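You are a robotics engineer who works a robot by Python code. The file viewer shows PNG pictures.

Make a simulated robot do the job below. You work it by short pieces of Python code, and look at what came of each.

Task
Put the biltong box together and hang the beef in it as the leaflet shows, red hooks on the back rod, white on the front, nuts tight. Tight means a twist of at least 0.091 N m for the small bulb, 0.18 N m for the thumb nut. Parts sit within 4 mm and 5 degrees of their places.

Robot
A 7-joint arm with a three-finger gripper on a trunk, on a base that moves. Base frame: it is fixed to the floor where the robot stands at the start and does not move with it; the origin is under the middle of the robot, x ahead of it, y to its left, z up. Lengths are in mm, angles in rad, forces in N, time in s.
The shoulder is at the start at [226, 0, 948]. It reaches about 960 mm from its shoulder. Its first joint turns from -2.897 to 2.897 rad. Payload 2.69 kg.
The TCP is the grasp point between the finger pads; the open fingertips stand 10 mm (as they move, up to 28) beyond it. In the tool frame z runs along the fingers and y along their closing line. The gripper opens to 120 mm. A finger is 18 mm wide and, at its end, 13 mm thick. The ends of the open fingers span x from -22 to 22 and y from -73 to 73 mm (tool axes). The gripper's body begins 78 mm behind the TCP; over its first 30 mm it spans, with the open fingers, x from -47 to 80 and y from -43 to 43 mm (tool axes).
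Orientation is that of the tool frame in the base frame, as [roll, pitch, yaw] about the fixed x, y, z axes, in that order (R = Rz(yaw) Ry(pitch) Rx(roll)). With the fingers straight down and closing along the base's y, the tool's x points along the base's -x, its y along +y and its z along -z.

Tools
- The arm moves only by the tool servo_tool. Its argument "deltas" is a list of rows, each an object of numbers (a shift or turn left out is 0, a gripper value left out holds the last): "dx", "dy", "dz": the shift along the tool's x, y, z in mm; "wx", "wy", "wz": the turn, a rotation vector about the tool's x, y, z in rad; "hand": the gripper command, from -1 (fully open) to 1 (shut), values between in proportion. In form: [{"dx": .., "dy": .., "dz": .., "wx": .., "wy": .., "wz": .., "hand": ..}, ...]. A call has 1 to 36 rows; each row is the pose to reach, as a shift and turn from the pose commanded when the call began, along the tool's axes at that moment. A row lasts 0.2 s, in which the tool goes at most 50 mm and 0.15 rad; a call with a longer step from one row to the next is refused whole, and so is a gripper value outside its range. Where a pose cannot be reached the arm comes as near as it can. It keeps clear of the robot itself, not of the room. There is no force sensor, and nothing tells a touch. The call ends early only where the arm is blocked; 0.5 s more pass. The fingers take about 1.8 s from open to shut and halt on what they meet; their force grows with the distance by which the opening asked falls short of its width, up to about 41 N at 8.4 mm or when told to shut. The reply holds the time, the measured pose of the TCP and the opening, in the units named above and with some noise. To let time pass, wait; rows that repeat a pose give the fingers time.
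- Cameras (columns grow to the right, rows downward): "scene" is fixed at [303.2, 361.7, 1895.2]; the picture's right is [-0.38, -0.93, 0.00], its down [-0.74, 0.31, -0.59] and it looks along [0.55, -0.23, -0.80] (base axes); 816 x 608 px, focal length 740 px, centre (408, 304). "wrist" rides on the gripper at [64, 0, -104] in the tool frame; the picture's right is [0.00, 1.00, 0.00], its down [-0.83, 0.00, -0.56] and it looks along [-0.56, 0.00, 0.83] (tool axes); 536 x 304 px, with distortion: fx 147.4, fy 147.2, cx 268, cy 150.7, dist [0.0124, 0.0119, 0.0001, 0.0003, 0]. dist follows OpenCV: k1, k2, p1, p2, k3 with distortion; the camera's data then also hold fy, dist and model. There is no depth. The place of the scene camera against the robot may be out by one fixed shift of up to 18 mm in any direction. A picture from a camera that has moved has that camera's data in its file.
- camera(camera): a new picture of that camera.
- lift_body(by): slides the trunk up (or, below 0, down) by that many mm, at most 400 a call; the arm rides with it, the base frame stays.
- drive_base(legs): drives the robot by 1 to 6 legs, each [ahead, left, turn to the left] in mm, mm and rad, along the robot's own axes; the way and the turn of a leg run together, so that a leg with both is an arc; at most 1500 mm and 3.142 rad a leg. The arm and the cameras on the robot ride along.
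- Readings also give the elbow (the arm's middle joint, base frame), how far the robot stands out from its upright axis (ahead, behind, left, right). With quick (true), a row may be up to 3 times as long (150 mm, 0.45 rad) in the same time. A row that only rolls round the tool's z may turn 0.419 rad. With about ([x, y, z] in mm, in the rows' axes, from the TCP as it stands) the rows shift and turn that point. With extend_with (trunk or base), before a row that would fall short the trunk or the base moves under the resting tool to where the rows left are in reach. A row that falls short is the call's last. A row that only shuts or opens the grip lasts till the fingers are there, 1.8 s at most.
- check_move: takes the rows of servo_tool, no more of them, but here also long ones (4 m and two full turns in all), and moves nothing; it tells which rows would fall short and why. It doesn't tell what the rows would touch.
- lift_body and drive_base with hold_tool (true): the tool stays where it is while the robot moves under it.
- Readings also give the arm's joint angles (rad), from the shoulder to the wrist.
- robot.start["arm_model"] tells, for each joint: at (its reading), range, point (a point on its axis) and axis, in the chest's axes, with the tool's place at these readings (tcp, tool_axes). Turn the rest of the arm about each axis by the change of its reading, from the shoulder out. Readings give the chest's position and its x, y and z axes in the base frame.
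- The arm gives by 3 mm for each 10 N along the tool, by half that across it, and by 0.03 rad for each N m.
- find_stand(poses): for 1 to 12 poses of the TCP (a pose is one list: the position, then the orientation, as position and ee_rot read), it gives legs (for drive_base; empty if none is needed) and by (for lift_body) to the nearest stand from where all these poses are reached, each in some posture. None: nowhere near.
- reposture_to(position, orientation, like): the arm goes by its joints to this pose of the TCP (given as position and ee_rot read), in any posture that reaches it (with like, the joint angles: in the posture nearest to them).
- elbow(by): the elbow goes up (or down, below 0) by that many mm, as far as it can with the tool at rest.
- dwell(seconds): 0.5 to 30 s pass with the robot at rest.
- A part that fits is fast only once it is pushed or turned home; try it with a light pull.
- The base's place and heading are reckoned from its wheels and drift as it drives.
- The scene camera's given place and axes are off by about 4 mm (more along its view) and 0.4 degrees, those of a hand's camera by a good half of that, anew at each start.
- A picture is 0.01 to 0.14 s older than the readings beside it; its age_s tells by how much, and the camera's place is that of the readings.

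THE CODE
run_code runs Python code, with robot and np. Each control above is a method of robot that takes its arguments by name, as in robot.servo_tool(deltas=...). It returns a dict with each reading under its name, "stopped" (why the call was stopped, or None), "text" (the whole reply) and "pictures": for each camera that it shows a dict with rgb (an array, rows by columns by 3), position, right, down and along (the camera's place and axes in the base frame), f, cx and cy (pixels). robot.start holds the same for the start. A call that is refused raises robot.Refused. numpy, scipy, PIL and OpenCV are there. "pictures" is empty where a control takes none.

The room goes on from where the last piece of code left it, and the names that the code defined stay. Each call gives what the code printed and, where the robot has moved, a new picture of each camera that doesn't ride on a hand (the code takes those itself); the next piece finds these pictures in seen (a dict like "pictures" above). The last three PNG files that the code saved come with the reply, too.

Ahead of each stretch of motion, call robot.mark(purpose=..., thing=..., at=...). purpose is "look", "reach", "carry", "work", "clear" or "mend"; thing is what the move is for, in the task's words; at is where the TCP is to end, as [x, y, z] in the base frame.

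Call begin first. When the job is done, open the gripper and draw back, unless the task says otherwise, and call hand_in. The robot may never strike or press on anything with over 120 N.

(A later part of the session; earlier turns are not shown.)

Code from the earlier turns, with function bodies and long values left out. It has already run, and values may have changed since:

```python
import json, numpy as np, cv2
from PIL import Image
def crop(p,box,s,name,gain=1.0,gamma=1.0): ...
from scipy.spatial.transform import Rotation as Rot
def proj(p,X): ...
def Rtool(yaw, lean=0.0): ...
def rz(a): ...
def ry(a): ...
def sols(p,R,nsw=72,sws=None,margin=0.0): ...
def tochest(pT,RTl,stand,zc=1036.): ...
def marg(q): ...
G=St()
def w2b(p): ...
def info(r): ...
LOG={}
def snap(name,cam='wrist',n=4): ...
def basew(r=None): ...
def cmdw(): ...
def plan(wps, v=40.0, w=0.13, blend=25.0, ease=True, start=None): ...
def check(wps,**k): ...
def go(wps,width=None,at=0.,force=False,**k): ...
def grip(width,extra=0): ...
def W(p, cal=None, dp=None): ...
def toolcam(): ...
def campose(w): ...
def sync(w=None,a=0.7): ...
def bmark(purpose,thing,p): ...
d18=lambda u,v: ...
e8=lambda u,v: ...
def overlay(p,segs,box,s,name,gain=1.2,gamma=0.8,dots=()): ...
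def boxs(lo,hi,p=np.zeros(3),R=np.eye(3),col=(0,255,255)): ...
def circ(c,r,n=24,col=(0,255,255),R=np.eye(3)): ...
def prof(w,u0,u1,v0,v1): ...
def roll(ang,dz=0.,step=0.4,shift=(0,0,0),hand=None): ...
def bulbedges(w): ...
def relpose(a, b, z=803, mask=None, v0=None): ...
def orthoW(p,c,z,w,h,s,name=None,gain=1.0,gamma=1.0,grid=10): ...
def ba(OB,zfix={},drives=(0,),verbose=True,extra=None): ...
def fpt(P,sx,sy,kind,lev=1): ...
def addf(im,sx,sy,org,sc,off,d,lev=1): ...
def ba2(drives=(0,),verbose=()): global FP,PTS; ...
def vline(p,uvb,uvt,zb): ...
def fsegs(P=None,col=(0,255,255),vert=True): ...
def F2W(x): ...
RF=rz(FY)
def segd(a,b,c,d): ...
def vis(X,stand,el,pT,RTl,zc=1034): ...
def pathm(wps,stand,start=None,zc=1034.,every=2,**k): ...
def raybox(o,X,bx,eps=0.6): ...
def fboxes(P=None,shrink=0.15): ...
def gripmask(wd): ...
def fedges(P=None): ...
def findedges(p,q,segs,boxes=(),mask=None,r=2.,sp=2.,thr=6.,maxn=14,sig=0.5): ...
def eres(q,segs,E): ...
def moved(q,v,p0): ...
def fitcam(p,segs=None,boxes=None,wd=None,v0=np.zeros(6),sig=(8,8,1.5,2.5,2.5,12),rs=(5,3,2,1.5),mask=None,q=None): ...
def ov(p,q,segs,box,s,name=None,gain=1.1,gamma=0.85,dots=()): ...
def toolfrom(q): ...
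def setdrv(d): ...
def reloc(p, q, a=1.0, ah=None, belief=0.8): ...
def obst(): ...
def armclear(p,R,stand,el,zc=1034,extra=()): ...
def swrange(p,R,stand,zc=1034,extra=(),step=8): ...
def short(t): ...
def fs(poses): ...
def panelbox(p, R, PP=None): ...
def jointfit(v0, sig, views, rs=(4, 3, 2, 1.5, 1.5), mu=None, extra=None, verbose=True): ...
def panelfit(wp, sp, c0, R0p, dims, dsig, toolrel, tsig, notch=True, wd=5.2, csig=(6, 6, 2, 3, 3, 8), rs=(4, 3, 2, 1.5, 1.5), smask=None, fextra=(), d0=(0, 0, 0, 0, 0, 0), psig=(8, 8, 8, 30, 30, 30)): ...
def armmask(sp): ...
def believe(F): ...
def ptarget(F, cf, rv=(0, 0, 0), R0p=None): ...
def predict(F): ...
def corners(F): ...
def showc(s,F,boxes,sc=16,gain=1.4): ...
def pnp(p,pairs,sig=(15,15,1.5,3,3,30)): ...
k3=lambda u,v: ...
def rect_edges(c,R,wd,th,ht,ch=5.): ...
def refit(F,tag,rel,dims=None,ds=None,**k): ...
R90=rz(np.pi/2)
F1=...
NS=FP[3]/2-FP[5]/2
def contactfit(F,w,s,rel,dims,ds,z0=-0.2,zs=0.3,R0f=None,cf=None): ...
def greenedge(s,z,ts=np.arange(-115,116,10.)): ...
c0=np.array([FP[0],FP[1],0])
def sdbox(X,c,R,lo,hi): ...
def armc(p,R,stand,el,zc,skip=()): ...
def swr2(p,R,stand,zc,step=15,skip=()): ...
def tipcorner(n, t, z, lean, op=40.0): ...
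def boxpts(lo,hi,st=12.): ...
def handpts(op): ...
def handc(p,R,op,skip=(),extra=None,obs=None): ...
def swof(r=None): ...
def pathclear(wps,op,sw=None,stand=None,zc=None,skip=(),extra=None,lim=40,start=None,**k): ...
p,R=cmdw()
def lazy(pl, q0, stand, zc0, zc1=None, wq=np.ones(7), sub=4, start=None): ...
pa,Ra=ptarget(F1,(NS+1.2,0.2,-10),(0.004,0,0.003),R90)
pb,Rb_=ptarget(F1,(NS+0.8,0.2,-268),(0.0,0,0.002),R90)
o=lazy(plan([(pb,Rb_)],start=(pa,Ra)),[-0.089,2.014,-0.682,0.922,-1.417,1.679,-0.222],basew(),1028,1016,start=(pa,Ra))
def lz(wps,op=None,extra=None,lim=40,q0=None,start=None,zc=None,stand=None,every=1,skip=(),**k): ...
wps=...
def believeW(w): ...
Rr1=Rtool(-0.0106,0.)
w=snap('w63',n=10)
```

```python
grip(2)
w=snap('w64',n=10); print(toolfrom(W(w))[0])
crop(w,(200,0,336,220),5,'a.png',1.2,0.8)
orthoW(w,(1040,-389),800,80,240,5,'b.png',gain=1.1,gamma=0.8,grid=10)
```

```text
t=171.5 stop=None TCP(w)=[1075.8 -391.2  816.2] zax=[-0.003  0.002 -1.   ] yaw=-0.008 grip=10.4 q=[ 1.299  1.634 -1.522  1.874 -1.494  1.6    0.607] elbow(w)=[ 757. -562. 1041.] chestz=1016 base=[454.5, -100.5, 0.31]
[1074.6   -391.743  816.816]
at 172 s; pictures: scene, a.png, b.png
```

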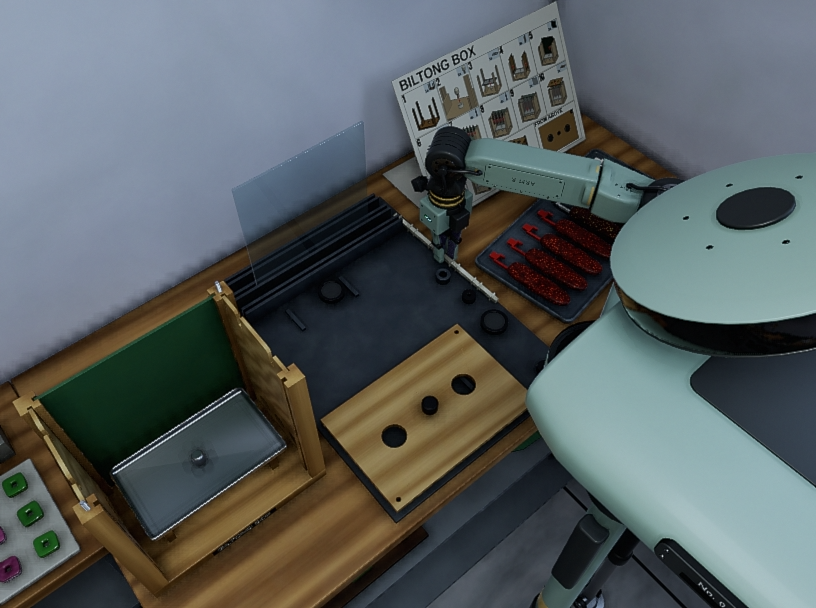

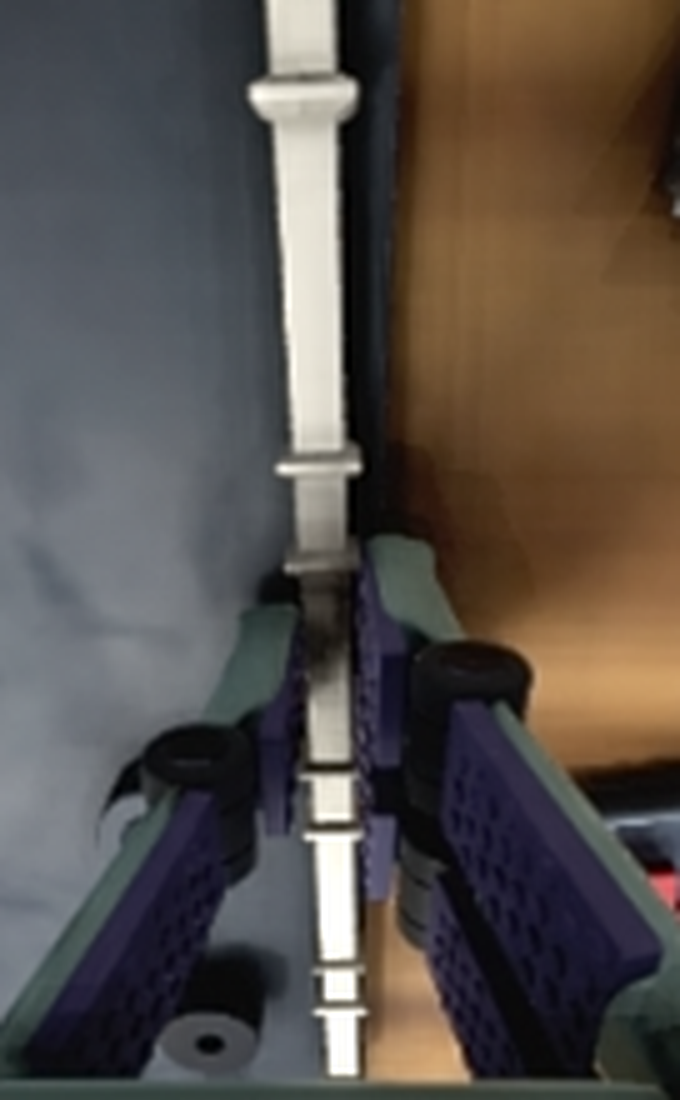

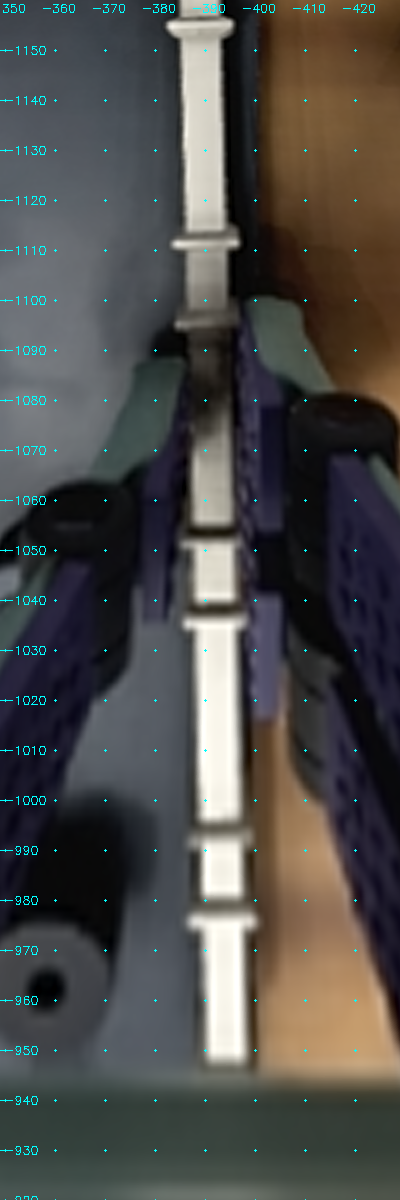

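```python
def orthoP(p,q,o,ex,ey,xr,yr,s,gain=1.1,gamma=0.8,grid=10,name=None):
    # plane o+x*ex+y*ey, x to the right, y up
    Wd,Hd=int((xr[1]-xr[0])*s),int((yr[1]-yr[0])*s); u,v=np.meshgrid(np.arange(Wd)+.5,np.arange(Hd)+.5)
    X=np.array(o,float)+(xr[0]+u/s)[...,None]*np.array(ex,float)+(yr[1]-v/s)[...,None]*np.array(ey,float)
    uv=(proj(q,X.reshape(-1,3)).reshape(Hd,Wd,2)-0.5).astype(np.float32)
    im=cv2.remap(p['rgb'].astype(np.float32),uv[...,0],uv[...,1],cv2.INTER_CUBIC); im=(255*(np.clip(im*gain,0,255)/255)**gamma).astype(np.uint8)
    if grid:
        for y in np.arange(np.ceil(yr[0]/grid)*grid,yr[1],grid):
            vv=int((yr[1]-y)*s); cv2.putText(im,'%d'%y,(2,vv+4),0,0.4,(0,255,255),1)
            for x in np.arange(np.ceil(xr[0]/grid)*grid,xr[1],grid): cv2.circle(im,(int((x-xr[0])*s),vv),1,(0,255,255),-1)
        for x in np.arange(np.ceil(xr[0]/grid)*grid,xr[1],grid): cv2.putText(im,'%d'%x,(int((x-xr[0])*s)-12,12),0,0.4,(0,255,255),1)
    if name: Image.fromarray(im).save(name)
    return im
w=LOG['w61']; v,q=fitcam(w,boxes=fboxes()+G.inst,wd=5.1)
im1=orthoP(w,q,F2W((0,134.7,0)),RF[:,0],(0,0,1),(-105,105),(1040,1100),6.5)
s=LOG['s62']; q=W(s)
im2=orthoP(s,q,F2W((0,-134.7,0)),RF[:,0],(0,0,1),(-105,105),(1040,1100),6.5)
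im3=orthoP(s,q,F2W((0,0,1083.7)),RF[:,0],RF[:,1],(-105,105),(-155,-120),6.5)
im4=orthoP(s,q,F2W((0,0,1083.7)),RF[:,0],RF[:,1],(-105,105),(120,155),6.5)
Image.fromarray(np.vstack([im1,im2,im3,im4])).save('a.png')
```

```text
fit [-0.47  0.59  1.47 -4.43 -3.92  1.15] n 83 med 0.2 sd [1.4  0.66 1.2  4.19 3.49 5.48]
at 172 s; pictures: a.png
```

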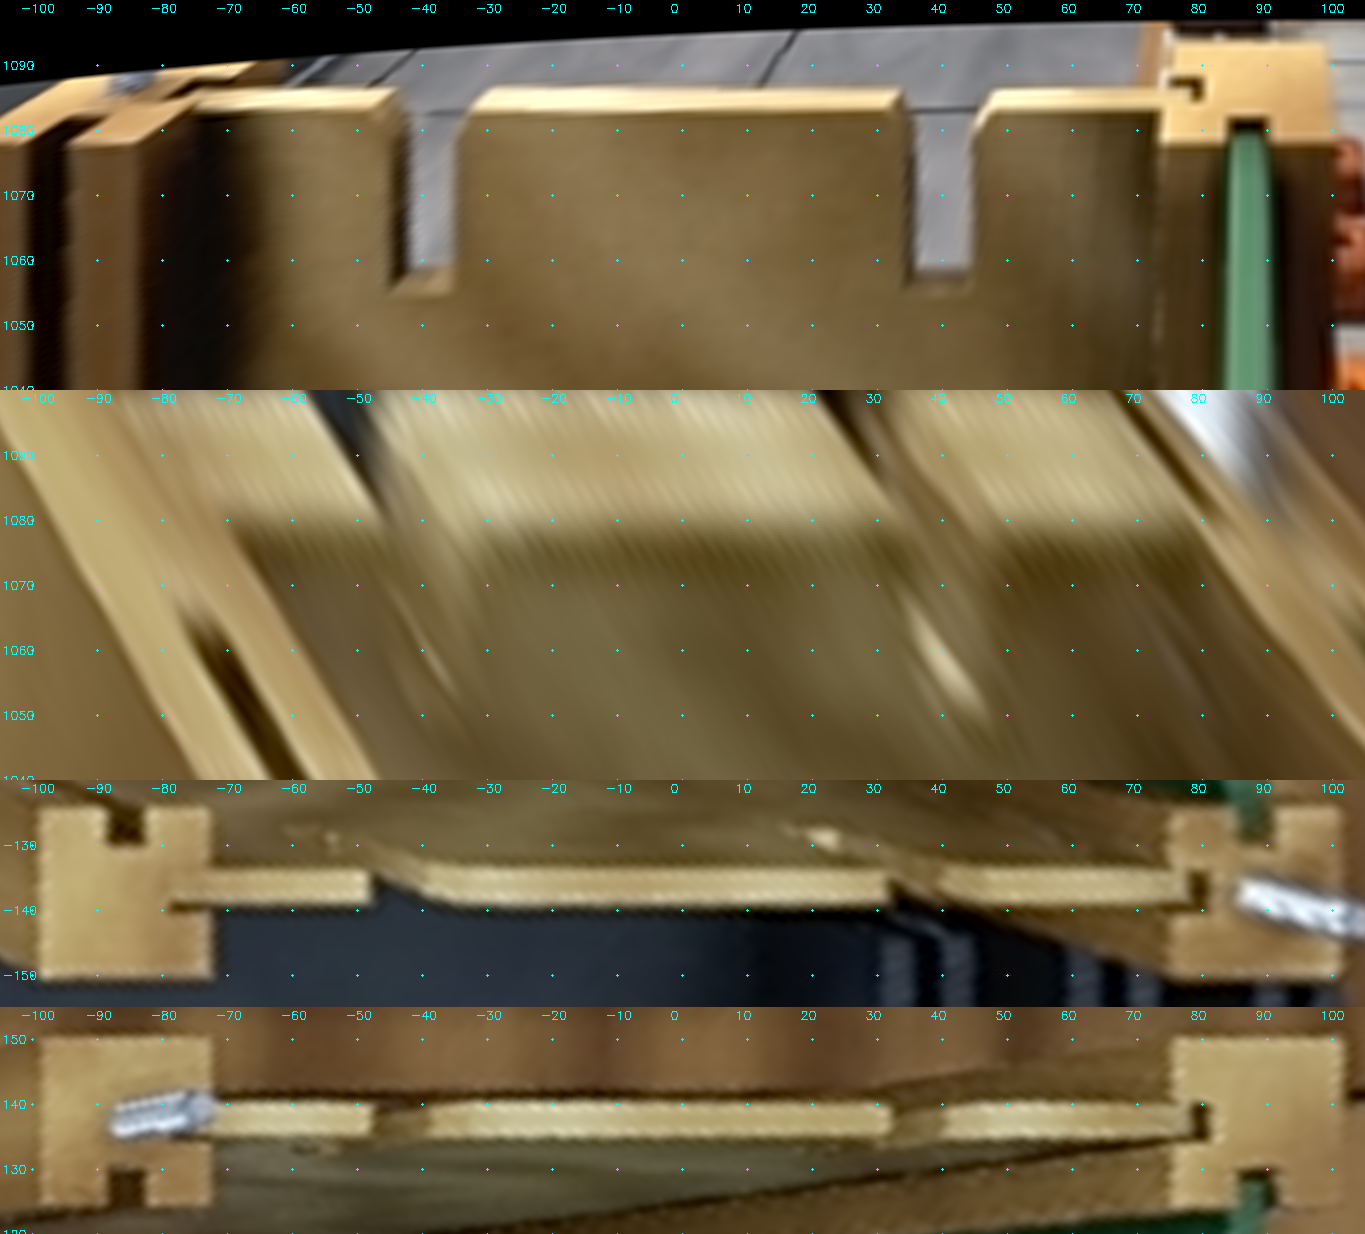

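```python
pt,Rt=believeW(LOG['w64'])
RODc=Rt.T@(np.array([1074.0,-391.1,795.3])-pt); RODR=Rt.T@rz(0.023)   # rod in the tool frame
print(RODc)
def rodtarget(cf,yawf=-np.pi/2,rv=(0,0,0)):
    Rn=RF@Rot.from_rotvec(rv).as_matrix()@rz(yawf); Rt=Rn@RODR.T; return F2W(cf)-Rt@RODc,Rt
load=RODc+boxpts((-143,-7,-7),(143,7,7),8)@RODR.T
ph,Rh=rodtarget((-40,0,1095)); print(ph)
wps=[(pt+[0,0,45],Rt),((1020,-320,960),Rtool(-0.25,0.)),((945,-150,1100),Rtool(-1.15,0)),((ph[0],-50,1132),Rh),(ph+[0,-25,13],Rh),(ph,Rh,0.6)]
O=lz(wps,10,load,every=1); print(check(wps))
```

```text
[-0.567 -0.616 21.518]
[ 922.364  194.502 1116.516]
u0.22 [1075. -392.  827.] sw89 el[ 757. -564. 1044.] m0.39 q7=0.6 leaf:25wr || leaf:26body
u0.88 [1074. -390.  856.] sw89 el[ 757. -563. 1058.] m0.36 q7=0.6 leaf:37wr || leaf:28body
u1.26 [1060. -373.  887.] sw88 el[ 755. -561. 1076.] m0.32 q7=0.7  || 
u1.55 [1045. -352.  916.] sw87 el[ 753. -558. 1094.] m0.30 q7=0.9  || 
u1.84 [1029. -331.  945.] sw86 el[ 751. -553. 1114.] m0.28 q7=1.0  || 
u2.07 [1015. -307.  970.] sw84 el[ 752. -546. 1135.] m0.28 q7=1.1  || 
u2.21 [1004. -284.  990.] sw81 el[ 754. -536. 1156.] m0.23 q7=1.3  || 
u2.35 [ 993. -260. 1010.] sw78 el[ 756. -524. 1179.] m0.16 q7=1.5  || 
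u2.49 [ 983. -236. 1029.] sw75 el[ 756. -510. 1202.] m0.09 q7=1.7  || 
u2.64 [ 972. -212. 1049.] sw70 el[ 754. -494. 1225.] m0.02 q7=1.8  || 
u2.78 [ 962. -188. 1069.] sw66 el[ 751. -477. 1247.] m-0.06 q7=2.0  || 
u2.92 [ 951. -164. 1088.] sw61 el[ 746. -457. 1269.] m-0.13 q7=2.1  || 
u3.11 [ 943. -139. 1103.] sw56 el[ 742. -436. 1289.] m-0.21 q7=2.2  || 
u3.38 [ 936. -112. 1112.] sw50 el[ 738. -412. 1307.] m-0.30 q7=2.4  || frame:17load
u3.65 [ 930.  -85. 1121.] sw44 el[ 732. -386. 1323.] m-0.38 q7=2.5  || frame:7load
u3.93 [ 924.  -56. 1129.] sw43 el[ 746. -369. 1327.] m-0.40 q7=2.7  || frame:15load
u4.15 [ 922.  -18. 1132.] sw44 el[ 773. -345. 1325.] m-0.40 q7=2.8  || frame:18load
u4.32 [ 922.   21. 1131.] sw44 el[ 795. -315. 1323.] m-0.40 q7=2.9  || frame:17load
u4.50 [ 922.   60. 1131.] sw44 el[ 812. -282. 1321.] m-0.40 q7=2.9  || frame:17load
u4.68 [ 922.   99. 1130.] sw44 el[ 825. -246. 1317.] m-0.39 q7=3.0  || frame:16load
u4.86 [ 922.  138. 1130.] sw46 el[ 838. -210. 1308.] m-0.36 q7=3.0  || frame:16load
u5.17 [ 922.  173. 1126.] sw48 el[ 847. -175. 1296.] m-0.31 q7=3.0  || frame:12load stud2:39load
u5.79 [ 922.  189. 1119.] sw49 el[ 851. -160. 1290.] m-0.29 q7=3.0  || frame:5load stud2:37load
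u6.00 [ 922.  195. 1117.] sw49 el[ 853. -155. 1287.] m-0.28 q7=3.1  || frame:3load stud2:36load
(24, 'would fall short: row 16, 17, 18, 19, 20, 21, 22, 23, 24 (row 16: joint 2, 7 at its end (1 is at the shoulder); short by 6.0 mm and 0.017 rad; another posture of the arm reaches the last pose; with extend_with the robot looks for a place from which the rows are in reach)')
at 172 s; pictures: scene
```

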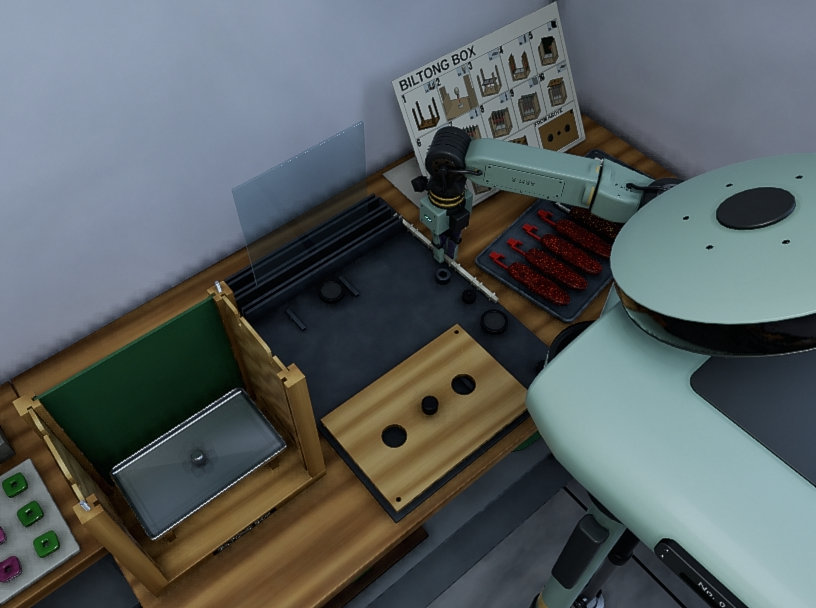

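```python
ph,Rh=rodtarget((-40,0,1095),np.pi/2); print(ph)
wps=[(pt+[0,0,45],Rt),((1020,-335,950),Rtool(0.15,0.)),((945,-190,1085),Rtool(1.15,0.08)),((ph[0],-70,1128),Rh@ry(0.08)),(ph+[0,-30,12],Rh),(ph,Rh,0.6)]
O=lz(wps,10,load,every=1,zc=1034); print(check(wps))
swr2(ph,Rh,basew(),1016,8); swr2(ph,Rh,basew(),1036,8)
```

```text
[ 923.692  195.655 1116.516]
u0.21 [1075. -392.  826.] sw89 el[ 757. -565. 1053.] m0.42 q7=0.6 leaf:25wr || leaf:26body
u0.86 [1073. -391.  855.] sw89 el[ 757. -564. 1067.] m0.38 q7=0.6 leaf:37wr || leaf:27body
u1.28 [1059. -376.  887.] sw89 el[ 753. -564. 1083.] m0.34 q7=0.6  || pane:34load
u1.61 [1041. -357.  915.] sw89 el[ 749. -563. 1097.] m0.31 q7=0.6  || pane:35load
u1.94 [1024. -339.  944.] sw89 el[ 746. -561. 1111.] m0.28 q7=0.6  || 
u2.11 [1012. -319.  965.] sw89 el[ 749. -557. 1119.] m0.25 q7=0.6  || 
u2.24 [1002. -301.  982.] sw90 el[ 755. -554. 1124.] m0.23 q7=0.5  || 
u2.36 [ 993. -283.  999.] sw91 el[ 762. -550. 1129.] m0.21 q7=0.4  || 
u2.48 [ 984. -265. 1015.] sw92 el[ 771. -544. 1133.] m0.19 q7=0.4  || 
u2.61 [ 974. -247. 1032.] sw92 el[ 781. -538. 1139.] m0.17 q7=0.3  || 
u2.73 [ 965. -229. 1049.] sw93 el[ 792. -530. 1144.] m0.15 q7=0.3  || 
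u2.86 [ 956. -211. 1066.] sw94 el[ 804. -521. 1150.] m0.13 q7=0.2  || 
u2.98 [ 947. -191. 1082.] sw94 el[ 818. -509. 1157.] m0.11 q7=0.1  || 
u3.27 [ 939. -158. 1096.] sw93 el[ 839. -486. 1171.] m0.12 q7=0.1  || 
u3.56 [ 933. -123. 1109.] sw91 el[ 861. -458. 1185.] m0.12 q7=0.1  || frame:24load
u3.86 [ 927.  -87. 1122.] sw89 el[ 879. -427. 1198.] m0.12 q7=0.0  || frame:18load
u4.09 [ 924.  -49. 1128.] sw85 el[ 893. -394. 1212.] m0.13 q7=0.0  || frame:21load
u4.25 [ 924.  -11. 1128.] sw81 el[ 902. -359. 1226.] m0.08 q7=0.1  || frame:17load
u4.41 [ 924.   27. 1128.] sw78 el[ 909. -322. 1237.] m0.04 q7=0.1  || frame:15load
u4.58 [ 924.   66. 1128.] sw76 el[ 913. -284. 1245.] m0.01 q7=0.1  || frame:14load
u4.74 [ 924.  104. 1128.] sw74 el[ 915. -244. 1250.] m-0.02 q7=0.1  || frame:13load
u4.90 [ 924.  142. 1128.] sw73 el[ 914. -203. 1251.] m-0.03 q7=0.1  || frame:14load
u5.29 [ 924.  174. 1124.] sw72 el[ 911. -169. 1247.] m-0.02 q7=0.1  || frame:10load stud2:39load
u5.82 [ 924.  190. 1119.] sw72 el[ 910. -153. 1243.] m-0.01 q7=0.1  || frame:5load stud2:37load
u6.00 [ 924.  196. 1117.] sw72 el[ 910. -148. 1242.] m-0.01 q7=0.1  || frame:3load stud2:36load
(25, 'every row is in reach')
  sw  76 [ 909. -141. 1222.] m0.00 [-0.16  2.16 -1.37  1.29 -1.03  1.89  0.09] 
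  sw  84 [ 921. -132. 1200.] m0.04 [-0.19  2.08 -1.27  1.29 -1.13  1.96  0.13] 
  sw  76 [ 916. -146. 1235.] m0.03 [-0.14  2.14 -1.38  1.34 -1.04  1.85  0.11] 
  sw  84 [ 928. -137. 1211.] m0.08 [-0.17  2.05 -1.28  1.34 -1.14  1.93  0.15]
at 172 s; pictures: scene
```

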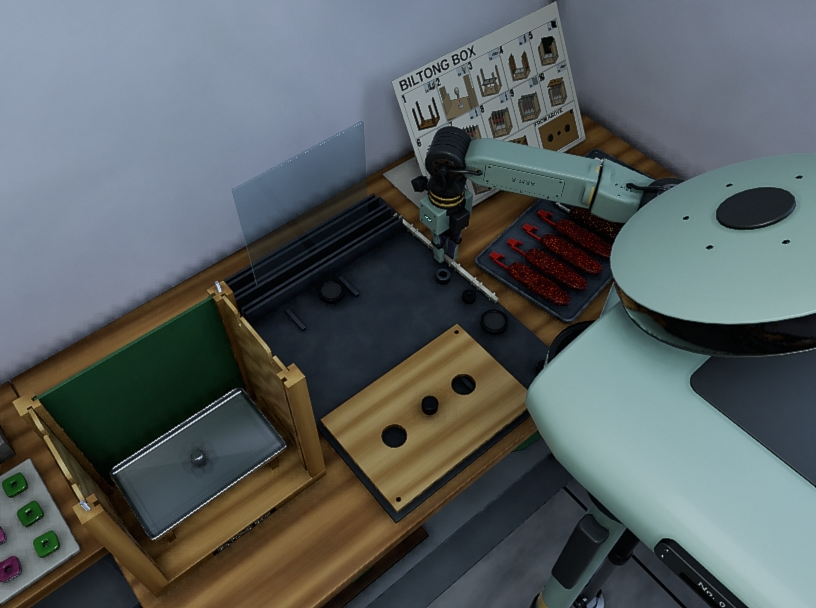

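```python
bmark('carry','rod',rodtarget((-40,0,1059),np.pi/2)[0])
z0=G.last['chest position'][2]
r=robot.lift_body(by=21); info(r); dz=r['chest position'][2]-z0
G.cmd=(G.cmd[0]+[0,0,dz],G.cmd[1])
wps=[(pt+[-3,0,55],Rt),((1012,-335,950),Rtool(0.15,0.)),((945,-190,1085),ry(-0.1)@Rtool(1.15,0.05)),((ph[0],-70,1128),ry(-0.13)@Rh@ry(0.03)),(ph+[0,-40,12],ry(-0.08)@Rh),(ph,Rh,0.6)]
r=go(wps)
w=snap('w65',n=10); s=snap('s65','scene',16); sync(w)
crop(w,(0,0,536,304),2.6,'a.png',1.2,0.8); crop(s,(0,250,400,608),3,'b.png',1.2,0.8)
```

```text
t=172.5 stop=None TCP(w)=[1075.5 -391.2  835.5] zax=[-0.003  0.002 -1.   ] yaw=-0.008 grip=10.0 q=[ 1.299  1.62  -1.517  1.874 -1.506  1.609  0.607] elbow(w)=[ 760. -565. 1057.] chestz=1038 base=[454.5, -100.5, 0.31]
t=177.7 stop=None TCP(w)=[ 921.6  195.3 1113.6] zax=[-0.001 -0.001 -1.   ] yaw=1.533 grip=10.0 q=[-0.157  2.096 -1.342  1.339 -1.087  1.881  0.122] elbow(w)=[ 920. -141. 1223.] chestz=1037 base=[454.4, -100.5, 0.31]
   meas-cmd [-2.1 -0.3 -2.9] [ 0.001 -0.     0.007]
   read-cmd [-2.1 -0.3 -2.9]  cam-cmd [-2.6 -0.2 -2.1] [ 0.003 -0.     0.004]
at 178 s; pictures: scene, a.png, b.png
```

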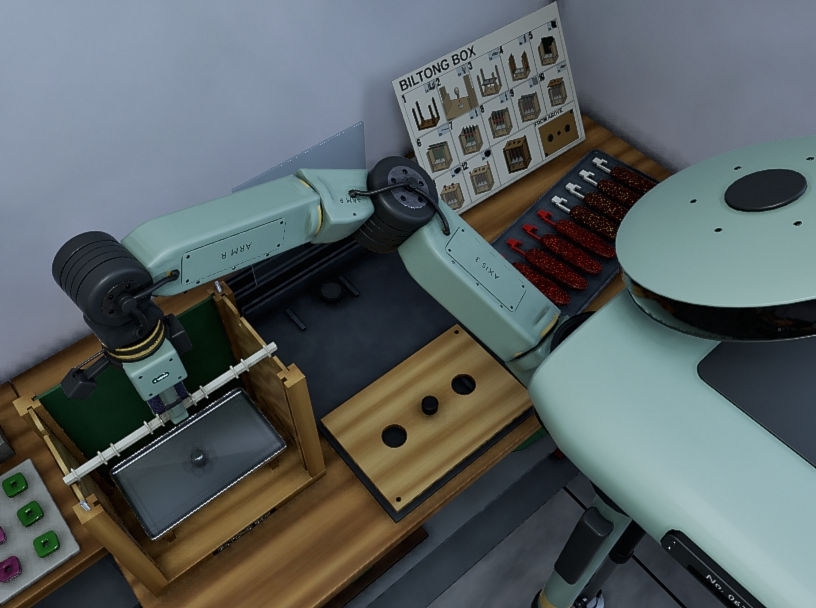

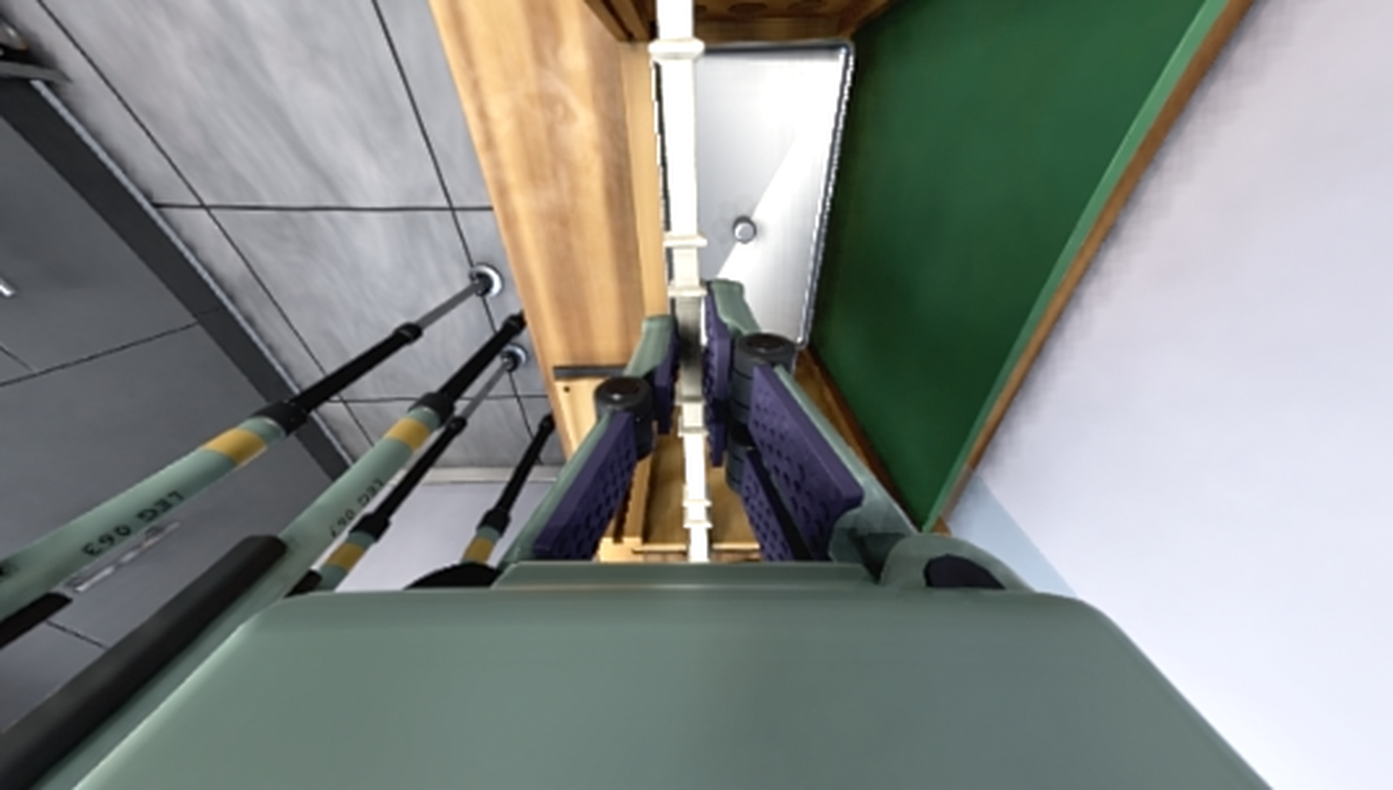

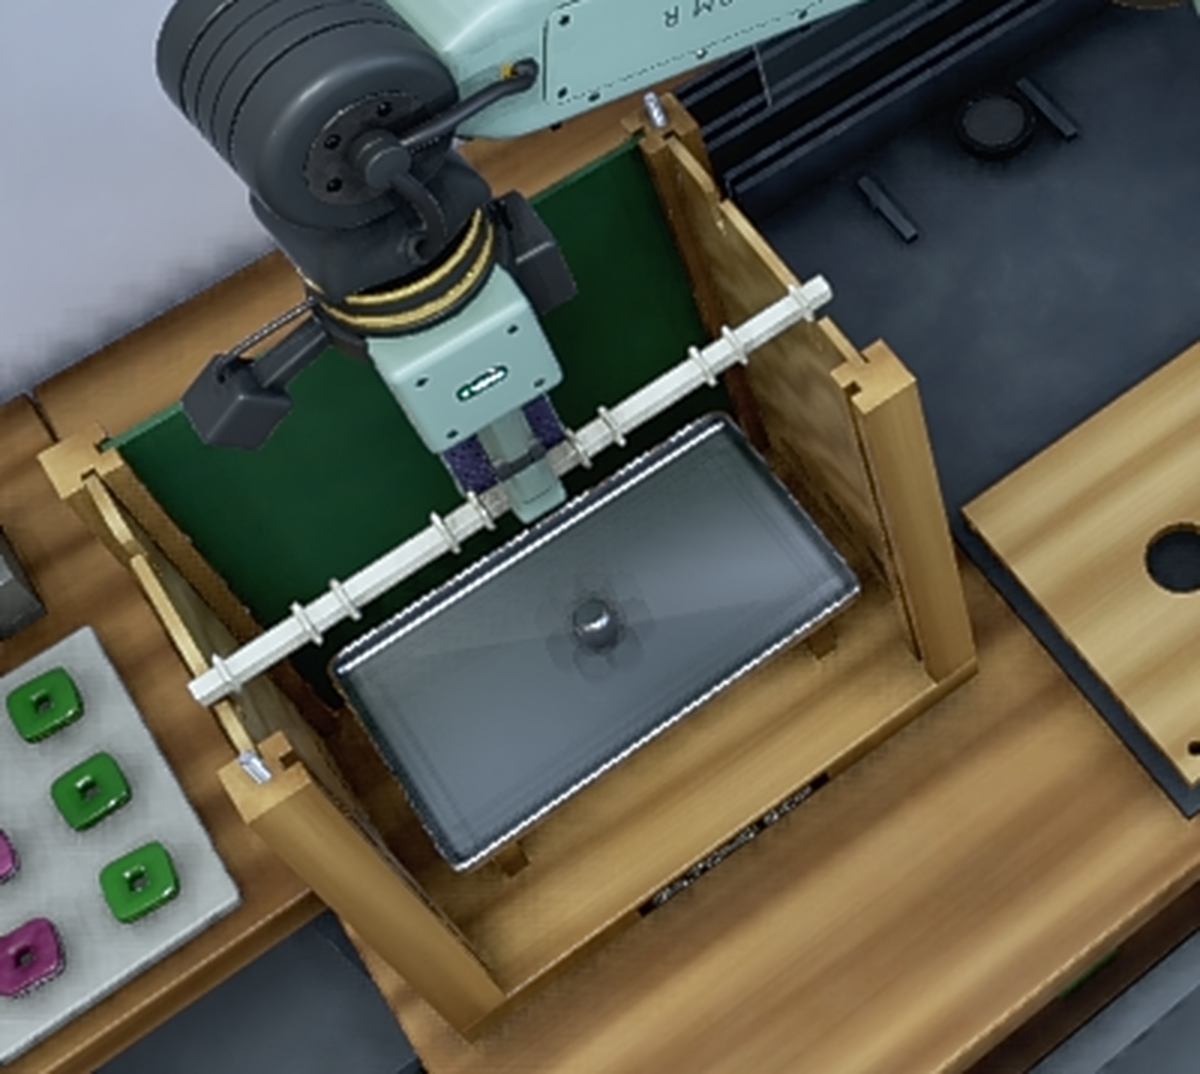

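```python
w=LOG['w65']; s=LOG['s65']
v,q=fitcam(w,boxes=fboxes()+G.inst,wd=10)
pt,Rt=toolfrom(q); print(pt,(toolfrom(W(w))[0]))
tc=toolcam()
im1=orthoP(w,tc,(0,0,17.5),(1,0,0),(0,-1,0),(-130,95),(-20,20),6)
im0=orthoP(LOG['w64'],tc,(0,0,17.5),(1,0,0),(0,-1,0),(-130,95),(-20,20),6)
zt=pt[2]-17.5
im2=orthoP(s,W(s),F2W((0,0,zt)),-RF[:,1],RF[:,0],(-160,-47.5),(-60,-20),6); im3=orthoP(s,W(s),F2W((0,0,zt)),-RF[:,1],RF[:,0],(47.5,160),(-60,-20),6)
Image.fromarray(np.vstack([im0,im1,np.hstack([im2,im3])])).save('a.png')
sg=[]
for lo,hi in (((-26,-43,-95),(26,43,-78)),((-47,-43,-135),(40,43,-92)),((45,-22,-125),(82,22,-92)),((55,-22,-145),(95,22,-108))): sg+=boxs(lo,hi,pt,Rt)
ov(s,W(s),sg,(30,220,250,450),5,'b.png',1.3,0.7)
print(Rot.from_matrix(RF.T@Rt@RODR@rz(-np.pi/2)).as_rotvec(),RF.T@(pt+Rt@RODc-c0))
```

```text
fit [-7.29 -3.09  0.    0.05 -0.06 -1.95] n 10 med 0.14 sd [1.25 1.26 1.5  2.48 2.47 4.24]
[ 913.667  192.391 1114.432] [ 921.074  195.465 1114.435]
[ 0.003 -0.     0.002] [ -49.975   -3.33  1092.914]
at 178 s; pictures: a.png, b.png
```

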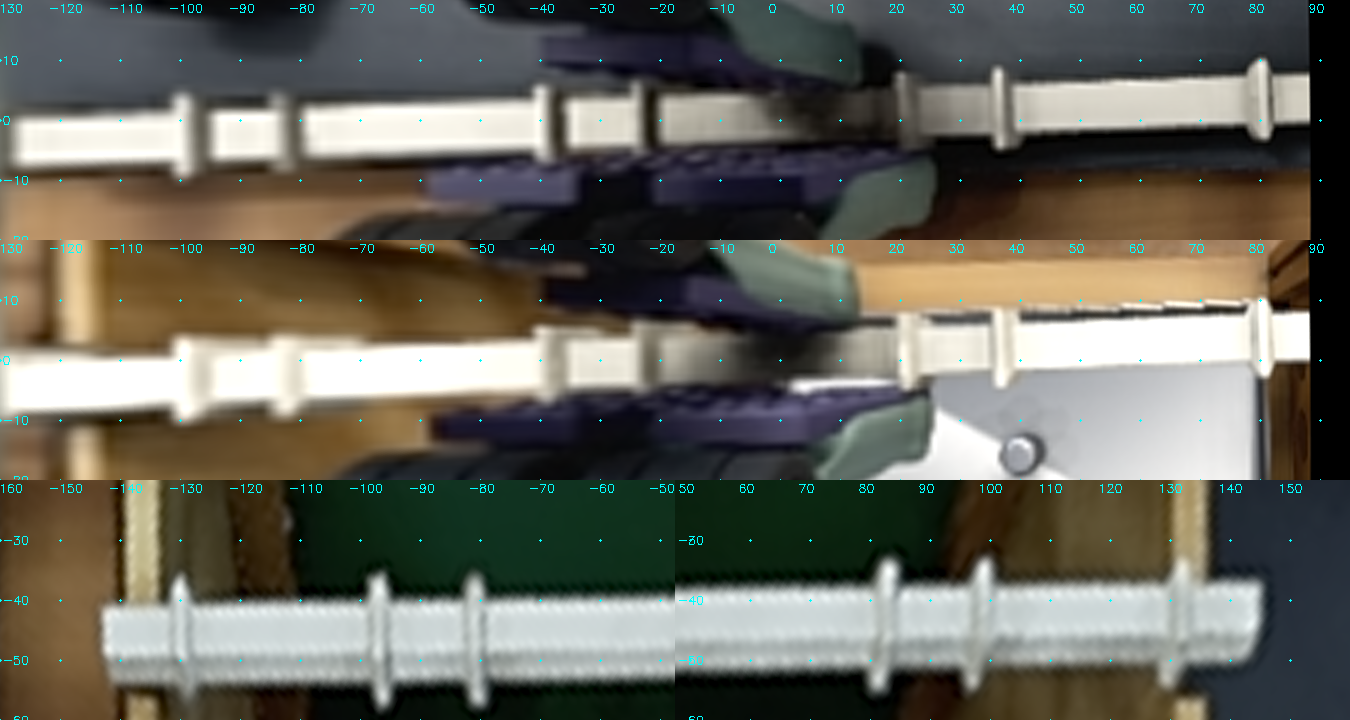

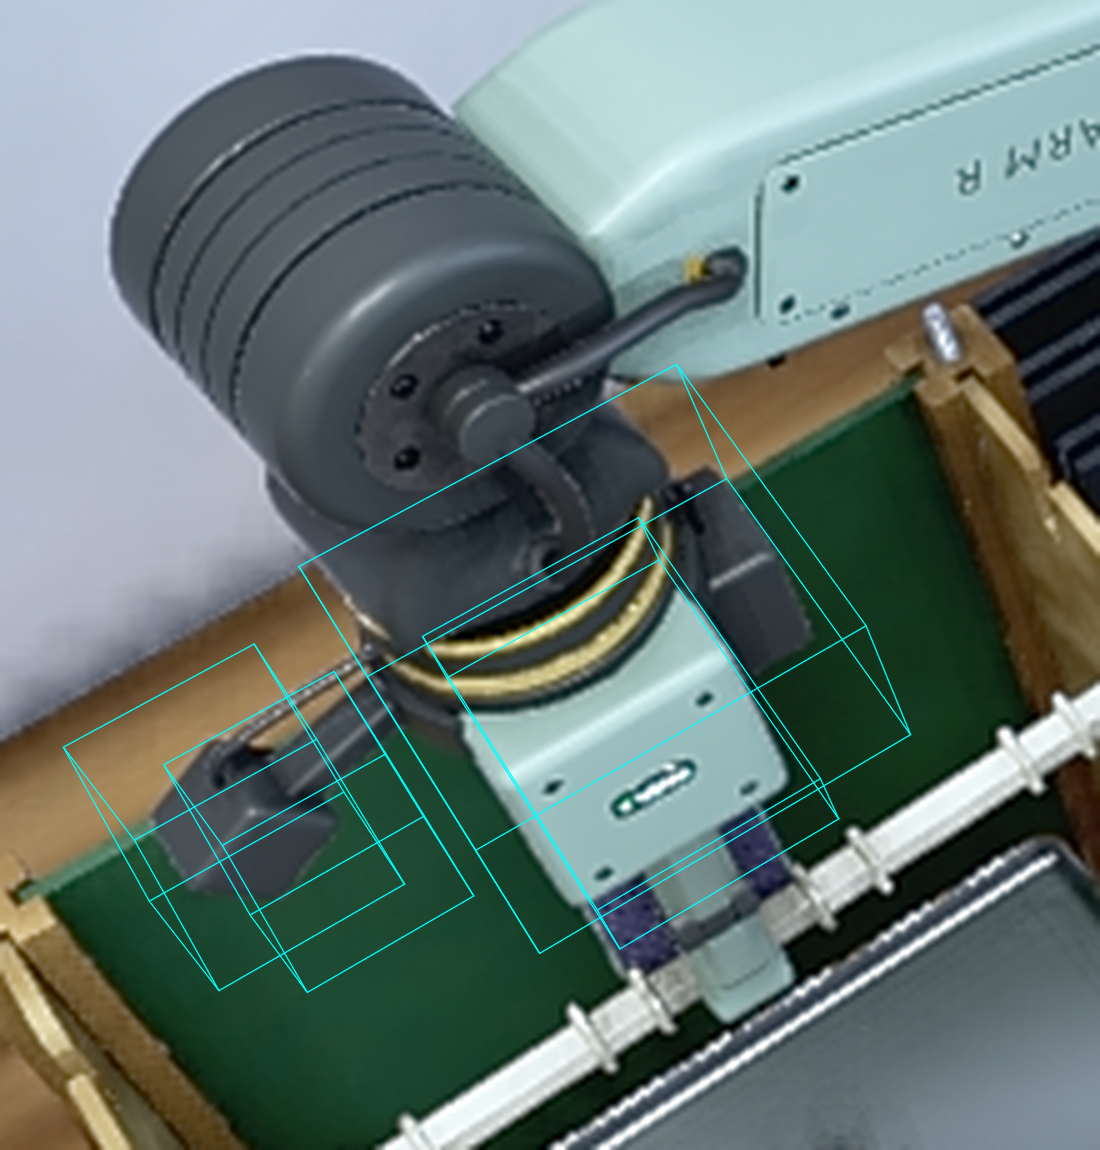

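```python
pt,Rt=believeW(w)
Rn=rz(-0.0135)@Rt
pa=pt+[3.1,0.6,-2]
r=go([(pa,Rn),(pa+[0,0,-14],Rn)],v=5.,w=0.01,blend=2)
w=snap('w66',n=10); s=snap('s66','scene',16); pt2,Rt2=toolfrom(W(w)); print(pt2-cmdw()[0],pt2)
zt=pt2[2]-17.5
im2=orthoP(s,W(s),F2W((0,0,zt)),-RF[:,1],RF[:,0],(-160,-100),(-65,-15),11); im3=orthoP(s,W(s),F2W((0,0,zt)),-RF[:,1],RF[:,0],(100,160),(-65,-15),11)
Image.fromarray(np.hstack([im2,im3])).save('a.png')
```

```text
t=179.3 stop=None TCP(w)=[ 925.8  197.1 1098.3] zax=[ 0.002  0.002 -1.   ] yaw=1.519 grip=10.0 q=[-0.141  2.075 -1.353  1.37  -1.098  1.855  0.14 ] elbow(w)=[ 926. -149. 1217.] chestz=1037 base=[454.4, -100.5, 0.31]
   meas-cmd [ 1.6  1.  -0.1] [ 0.001 -0.002  0.002]
[ 1.461 -1.611  0.22 ] [ 925.635  194.455 1098.655]
at 179 s; pictures: scene, a.png
```

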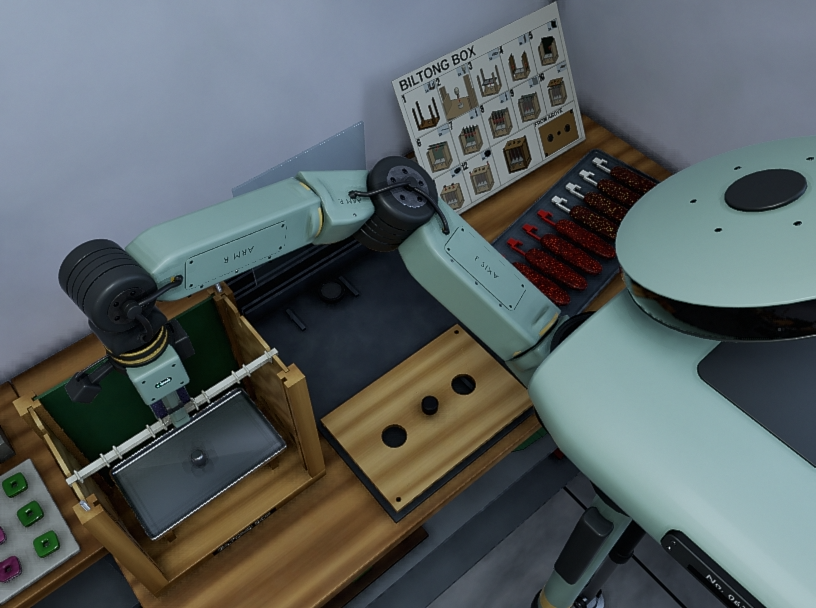

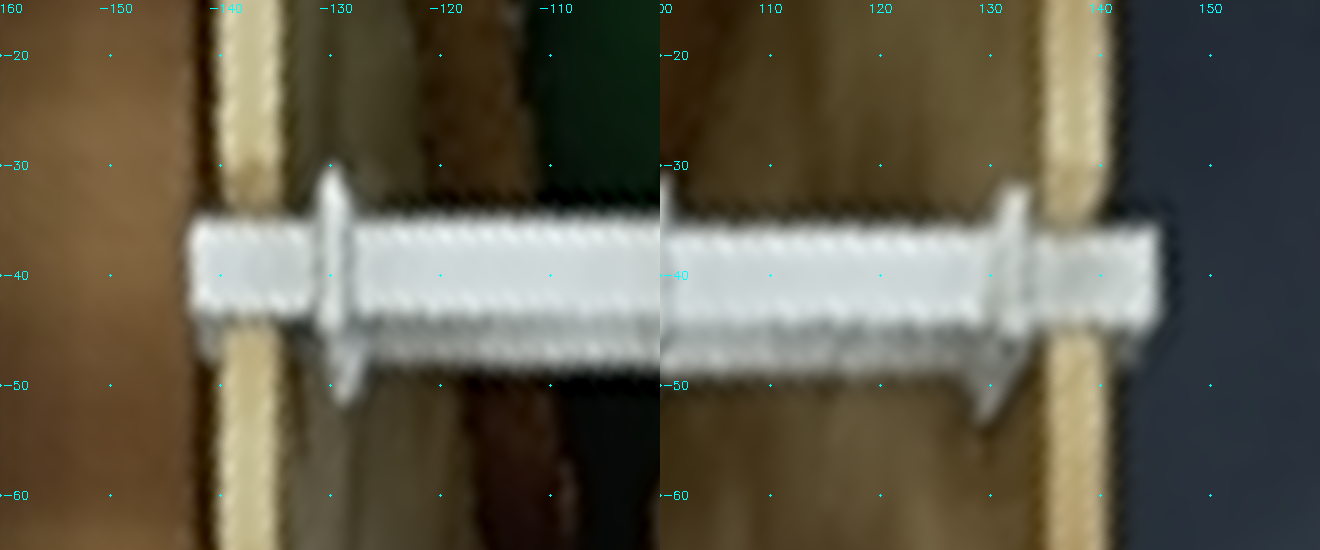

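```python
p,R=cmdw()
r=go([(p+[-0.3,0.8,-18.2],R)],v=6.)
w=snap('w67',n=6); print(toolfrom(W(w))[0])
bmark('clear','rod',cmdw()[0]); grip(24)
s=snap('s67','scene',16)
im2=orthoP(s,W(s),F2W((0,0,1063)),-RF[:,1],RF[:,0],(-160,-100),(-65,-15),11); im3=orthoP(s,W(s),F2W((0,0,1063)),-RF[:,1],RF[:,0],(100,160),(-65,-15),11)
Image.fromarray(np.hstack([im2,im3])).save('a.png')
```

```text
t=180.7 stop=None TCP(w)=[ 924.2  197.  1082.8] zax=[-0.001 -0.002 -1.   ] yaw=1.518 grip=10.0 q=[-0.134  2.056 -1.365  1.405 -1.108  1.831  0.154] elbow(w)=[ 927. -146. 1209.] chestz=1037 base=[454.4, -100.5, 0.31]
   meas-cmd [0.3 0.2 2.6] [-0.003 -0.     0.001]
[ 924.45   195.622 1083.514]
t=181.5 stop=None TCP(w)=[ 926.   196.9 1080.1] zax=[-0.003 -0.003 -1.   ] yaw=1.518 grip=24.0 q=[-0.136  2.054 -1.367  1.403 -1.11   1.829  0.152] elbow(w)=[ 929. -146. 1210.] chestz=1037 base=[454.5, -100.5, 0.31]
at 182 s; pictures: scene, a.png
```

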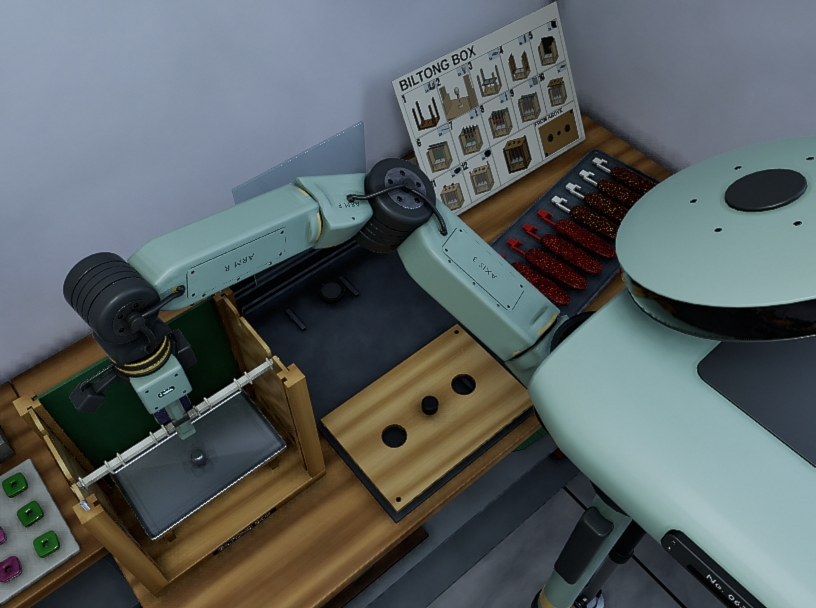

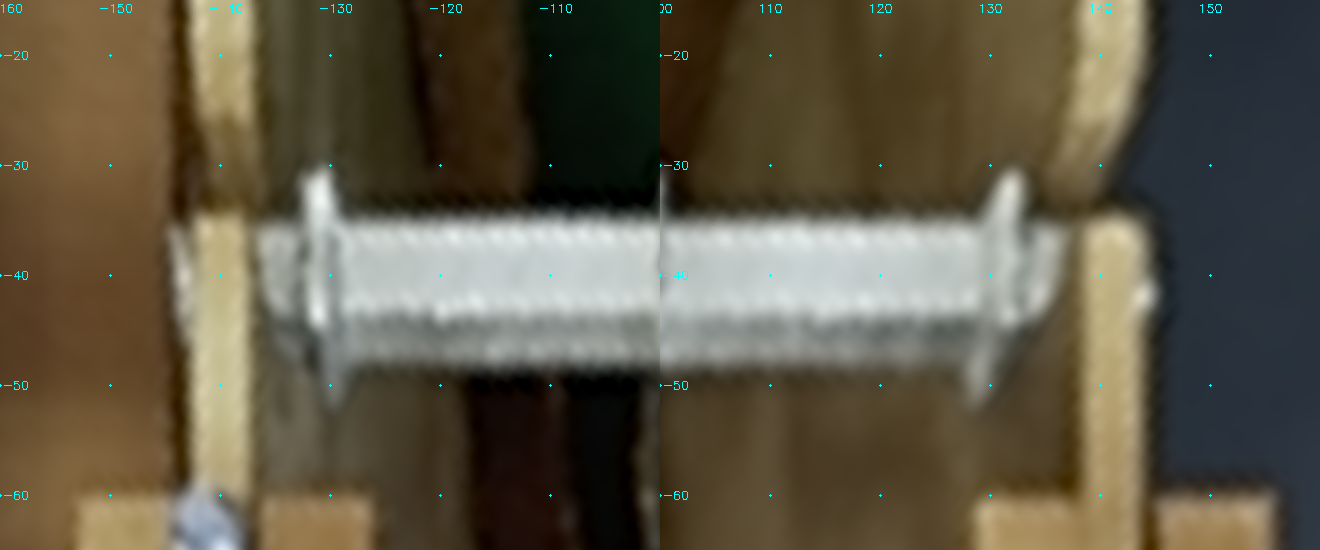

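```python
def tipc(n,t,z,lean,op=38.,tilt=0.05):
    R=ry(-tilt)@Rtool(np.pi/2,lean); x=9 if lean<=0 else -9
    return np.array([n,t,z])-R@np.array([x,-(op/2+7),28]),R
p,R=cmdw()
A=lambda d:np.radians(d)
pA,RA=tipc(1247.5,-48,799,A(-27)); pB,RB=tipc(1247.5,111,798.5,A(-0.01))
wps=[(p+[0,0,45],ry(-0.05)@R),((1010,150,1140),ry(-0.3)@Rtool(np.pi/2,0)),((1150,90,1125),ry(-0.4)@Rtool(np.pi/2,-0.05)),((1235,20,1000),ry(-0.25)@Rtool(np.pi/2,-0.28)),(pA+[0,18,65],RA),(pA,RA),(pB,RB),((1247,40,850),Rtool(np.pi/2,0)),((1247,40,816),Rtool(np.pi/2,0))]
O=lz(wps,38,lim=35); print(check(wps))
```

```text
u0.22 [ 924.  197. 1090.] sw78 el[ 929. -148. 1216.] m0.09 q7=0.2  || frame:-23thumb
u0.92 [ 927.  195. 1119.] sw77 el[ 919. -145. 1231.] m0.05 q7=0.1  || frame:4thumb
u1.40 [ 958.  178. 1131.] sw76 el[ 917. -161. 1240.] m0.01 q7=0.1  || frame:13thumb
u1.79 [ 992.  160. 1137.] sw74 el[ 917. -181. 1246.] m-0.00 q7=-0.0  || frame:16thumb
u2.12 [1027.  143. 1138.] sw74 el[ 919. -196. 1245.] m-0.00 q7=-0.1  || frame:15thumb
u2.38 [1063.  127. 1134.] sw74 el[ 923. -205. 1241.] m0.01 q7=-0.2  || frame:11thumb
u2.63 [1099.  112. 1131.] sw75 el[ 927. -212. 1236.] m0.02 q7=-0.3  || frame:16thumb
u2.89 [1134.   97. 1126.] sw75 el[ 930. -216. 1230.] m0.04 q7=-0.3  || 
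u3.14 [1162.   80. 1107.] sw75 el[ 937. -218. 1220.] m0.07 q7=-0.4  || 
u3.38 [1182.   64. 1078.] sw75 el[ 944. -216. 1206.] m0.11 q7=-0.4  || 
u3.61 [1202.   47. 1048.] sw75 el[ 952. -212. 1191.] m0.15 q7=-0.5  || 
u3.85 [1222.   31. 1019.] sw75 el[ 958. -206. 1176.] m0.19 q7=-0.5  || 
u4.11 [1239.   15.  988.] sw74 el[ 964. -195. 1158.] m0.21 q7=-0.6  || 
u4.44 [1251.    0.  954.] sw74 el[ 969. -179. 1136.] m0.19 q7=-0.7  || 
u4.76 [1263.  -14.  920.] sw73 el[ 972. -157. 1112.] m0.17 q7=-0.8  || pane:32thumb
u5.15 [1272.  -28.  884.] sw72 el[ 972. -140. 1087.] m0.17 q7=-0.9 wall:23wr || pane:21thumb wall:30kn
u5.74 [1272.  -38.  847.] sw72 el[ 978. -155. 1072.] m0.22 q7=-0.8 pane:33fore wall:22wr || pane:14thumb wall:29body
u6.21 [1272.  -12.  829.] sw75 el[ 978. -151. 1063.] m0.28 q7=-0.8 wall:22wr || wall:30kn
u6.48 [1272.   27.  829.] sw78 el[ 974. -138. 1061.] m0.34 q7=-0.8 wall:23wr || wall:30kn
u6.75 [1272.   66.  828.] sw81 el[ 971. -123. 1058.] m0.40 q7=-0.8 frame:34fore wall:23wr || wall:30kn
u7.20 [1267.   88.  832.] sw85 el[ 974. -136. 1059.] m0.45 q7=-0.8 wall:26wr || 
u7.79 [1253.   54.  844.] sw85 el[ 984. -191. 1067.] m0.42 q7=-0.7 pane:21fore wall:34wr || 
u8.71 [1247.   40.  826.] sw85 el[ 986. -210. 1059.] m0.44 q7=-0.7 pane:11fore || 
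u9.00 [1247.   40.  816.] sw85 el[ 986. -210. 1054.] m0.45 q7=-0.7 pane:10fore || 
(24, 'every row is in reach')
at 182 s; pictures: scene
```

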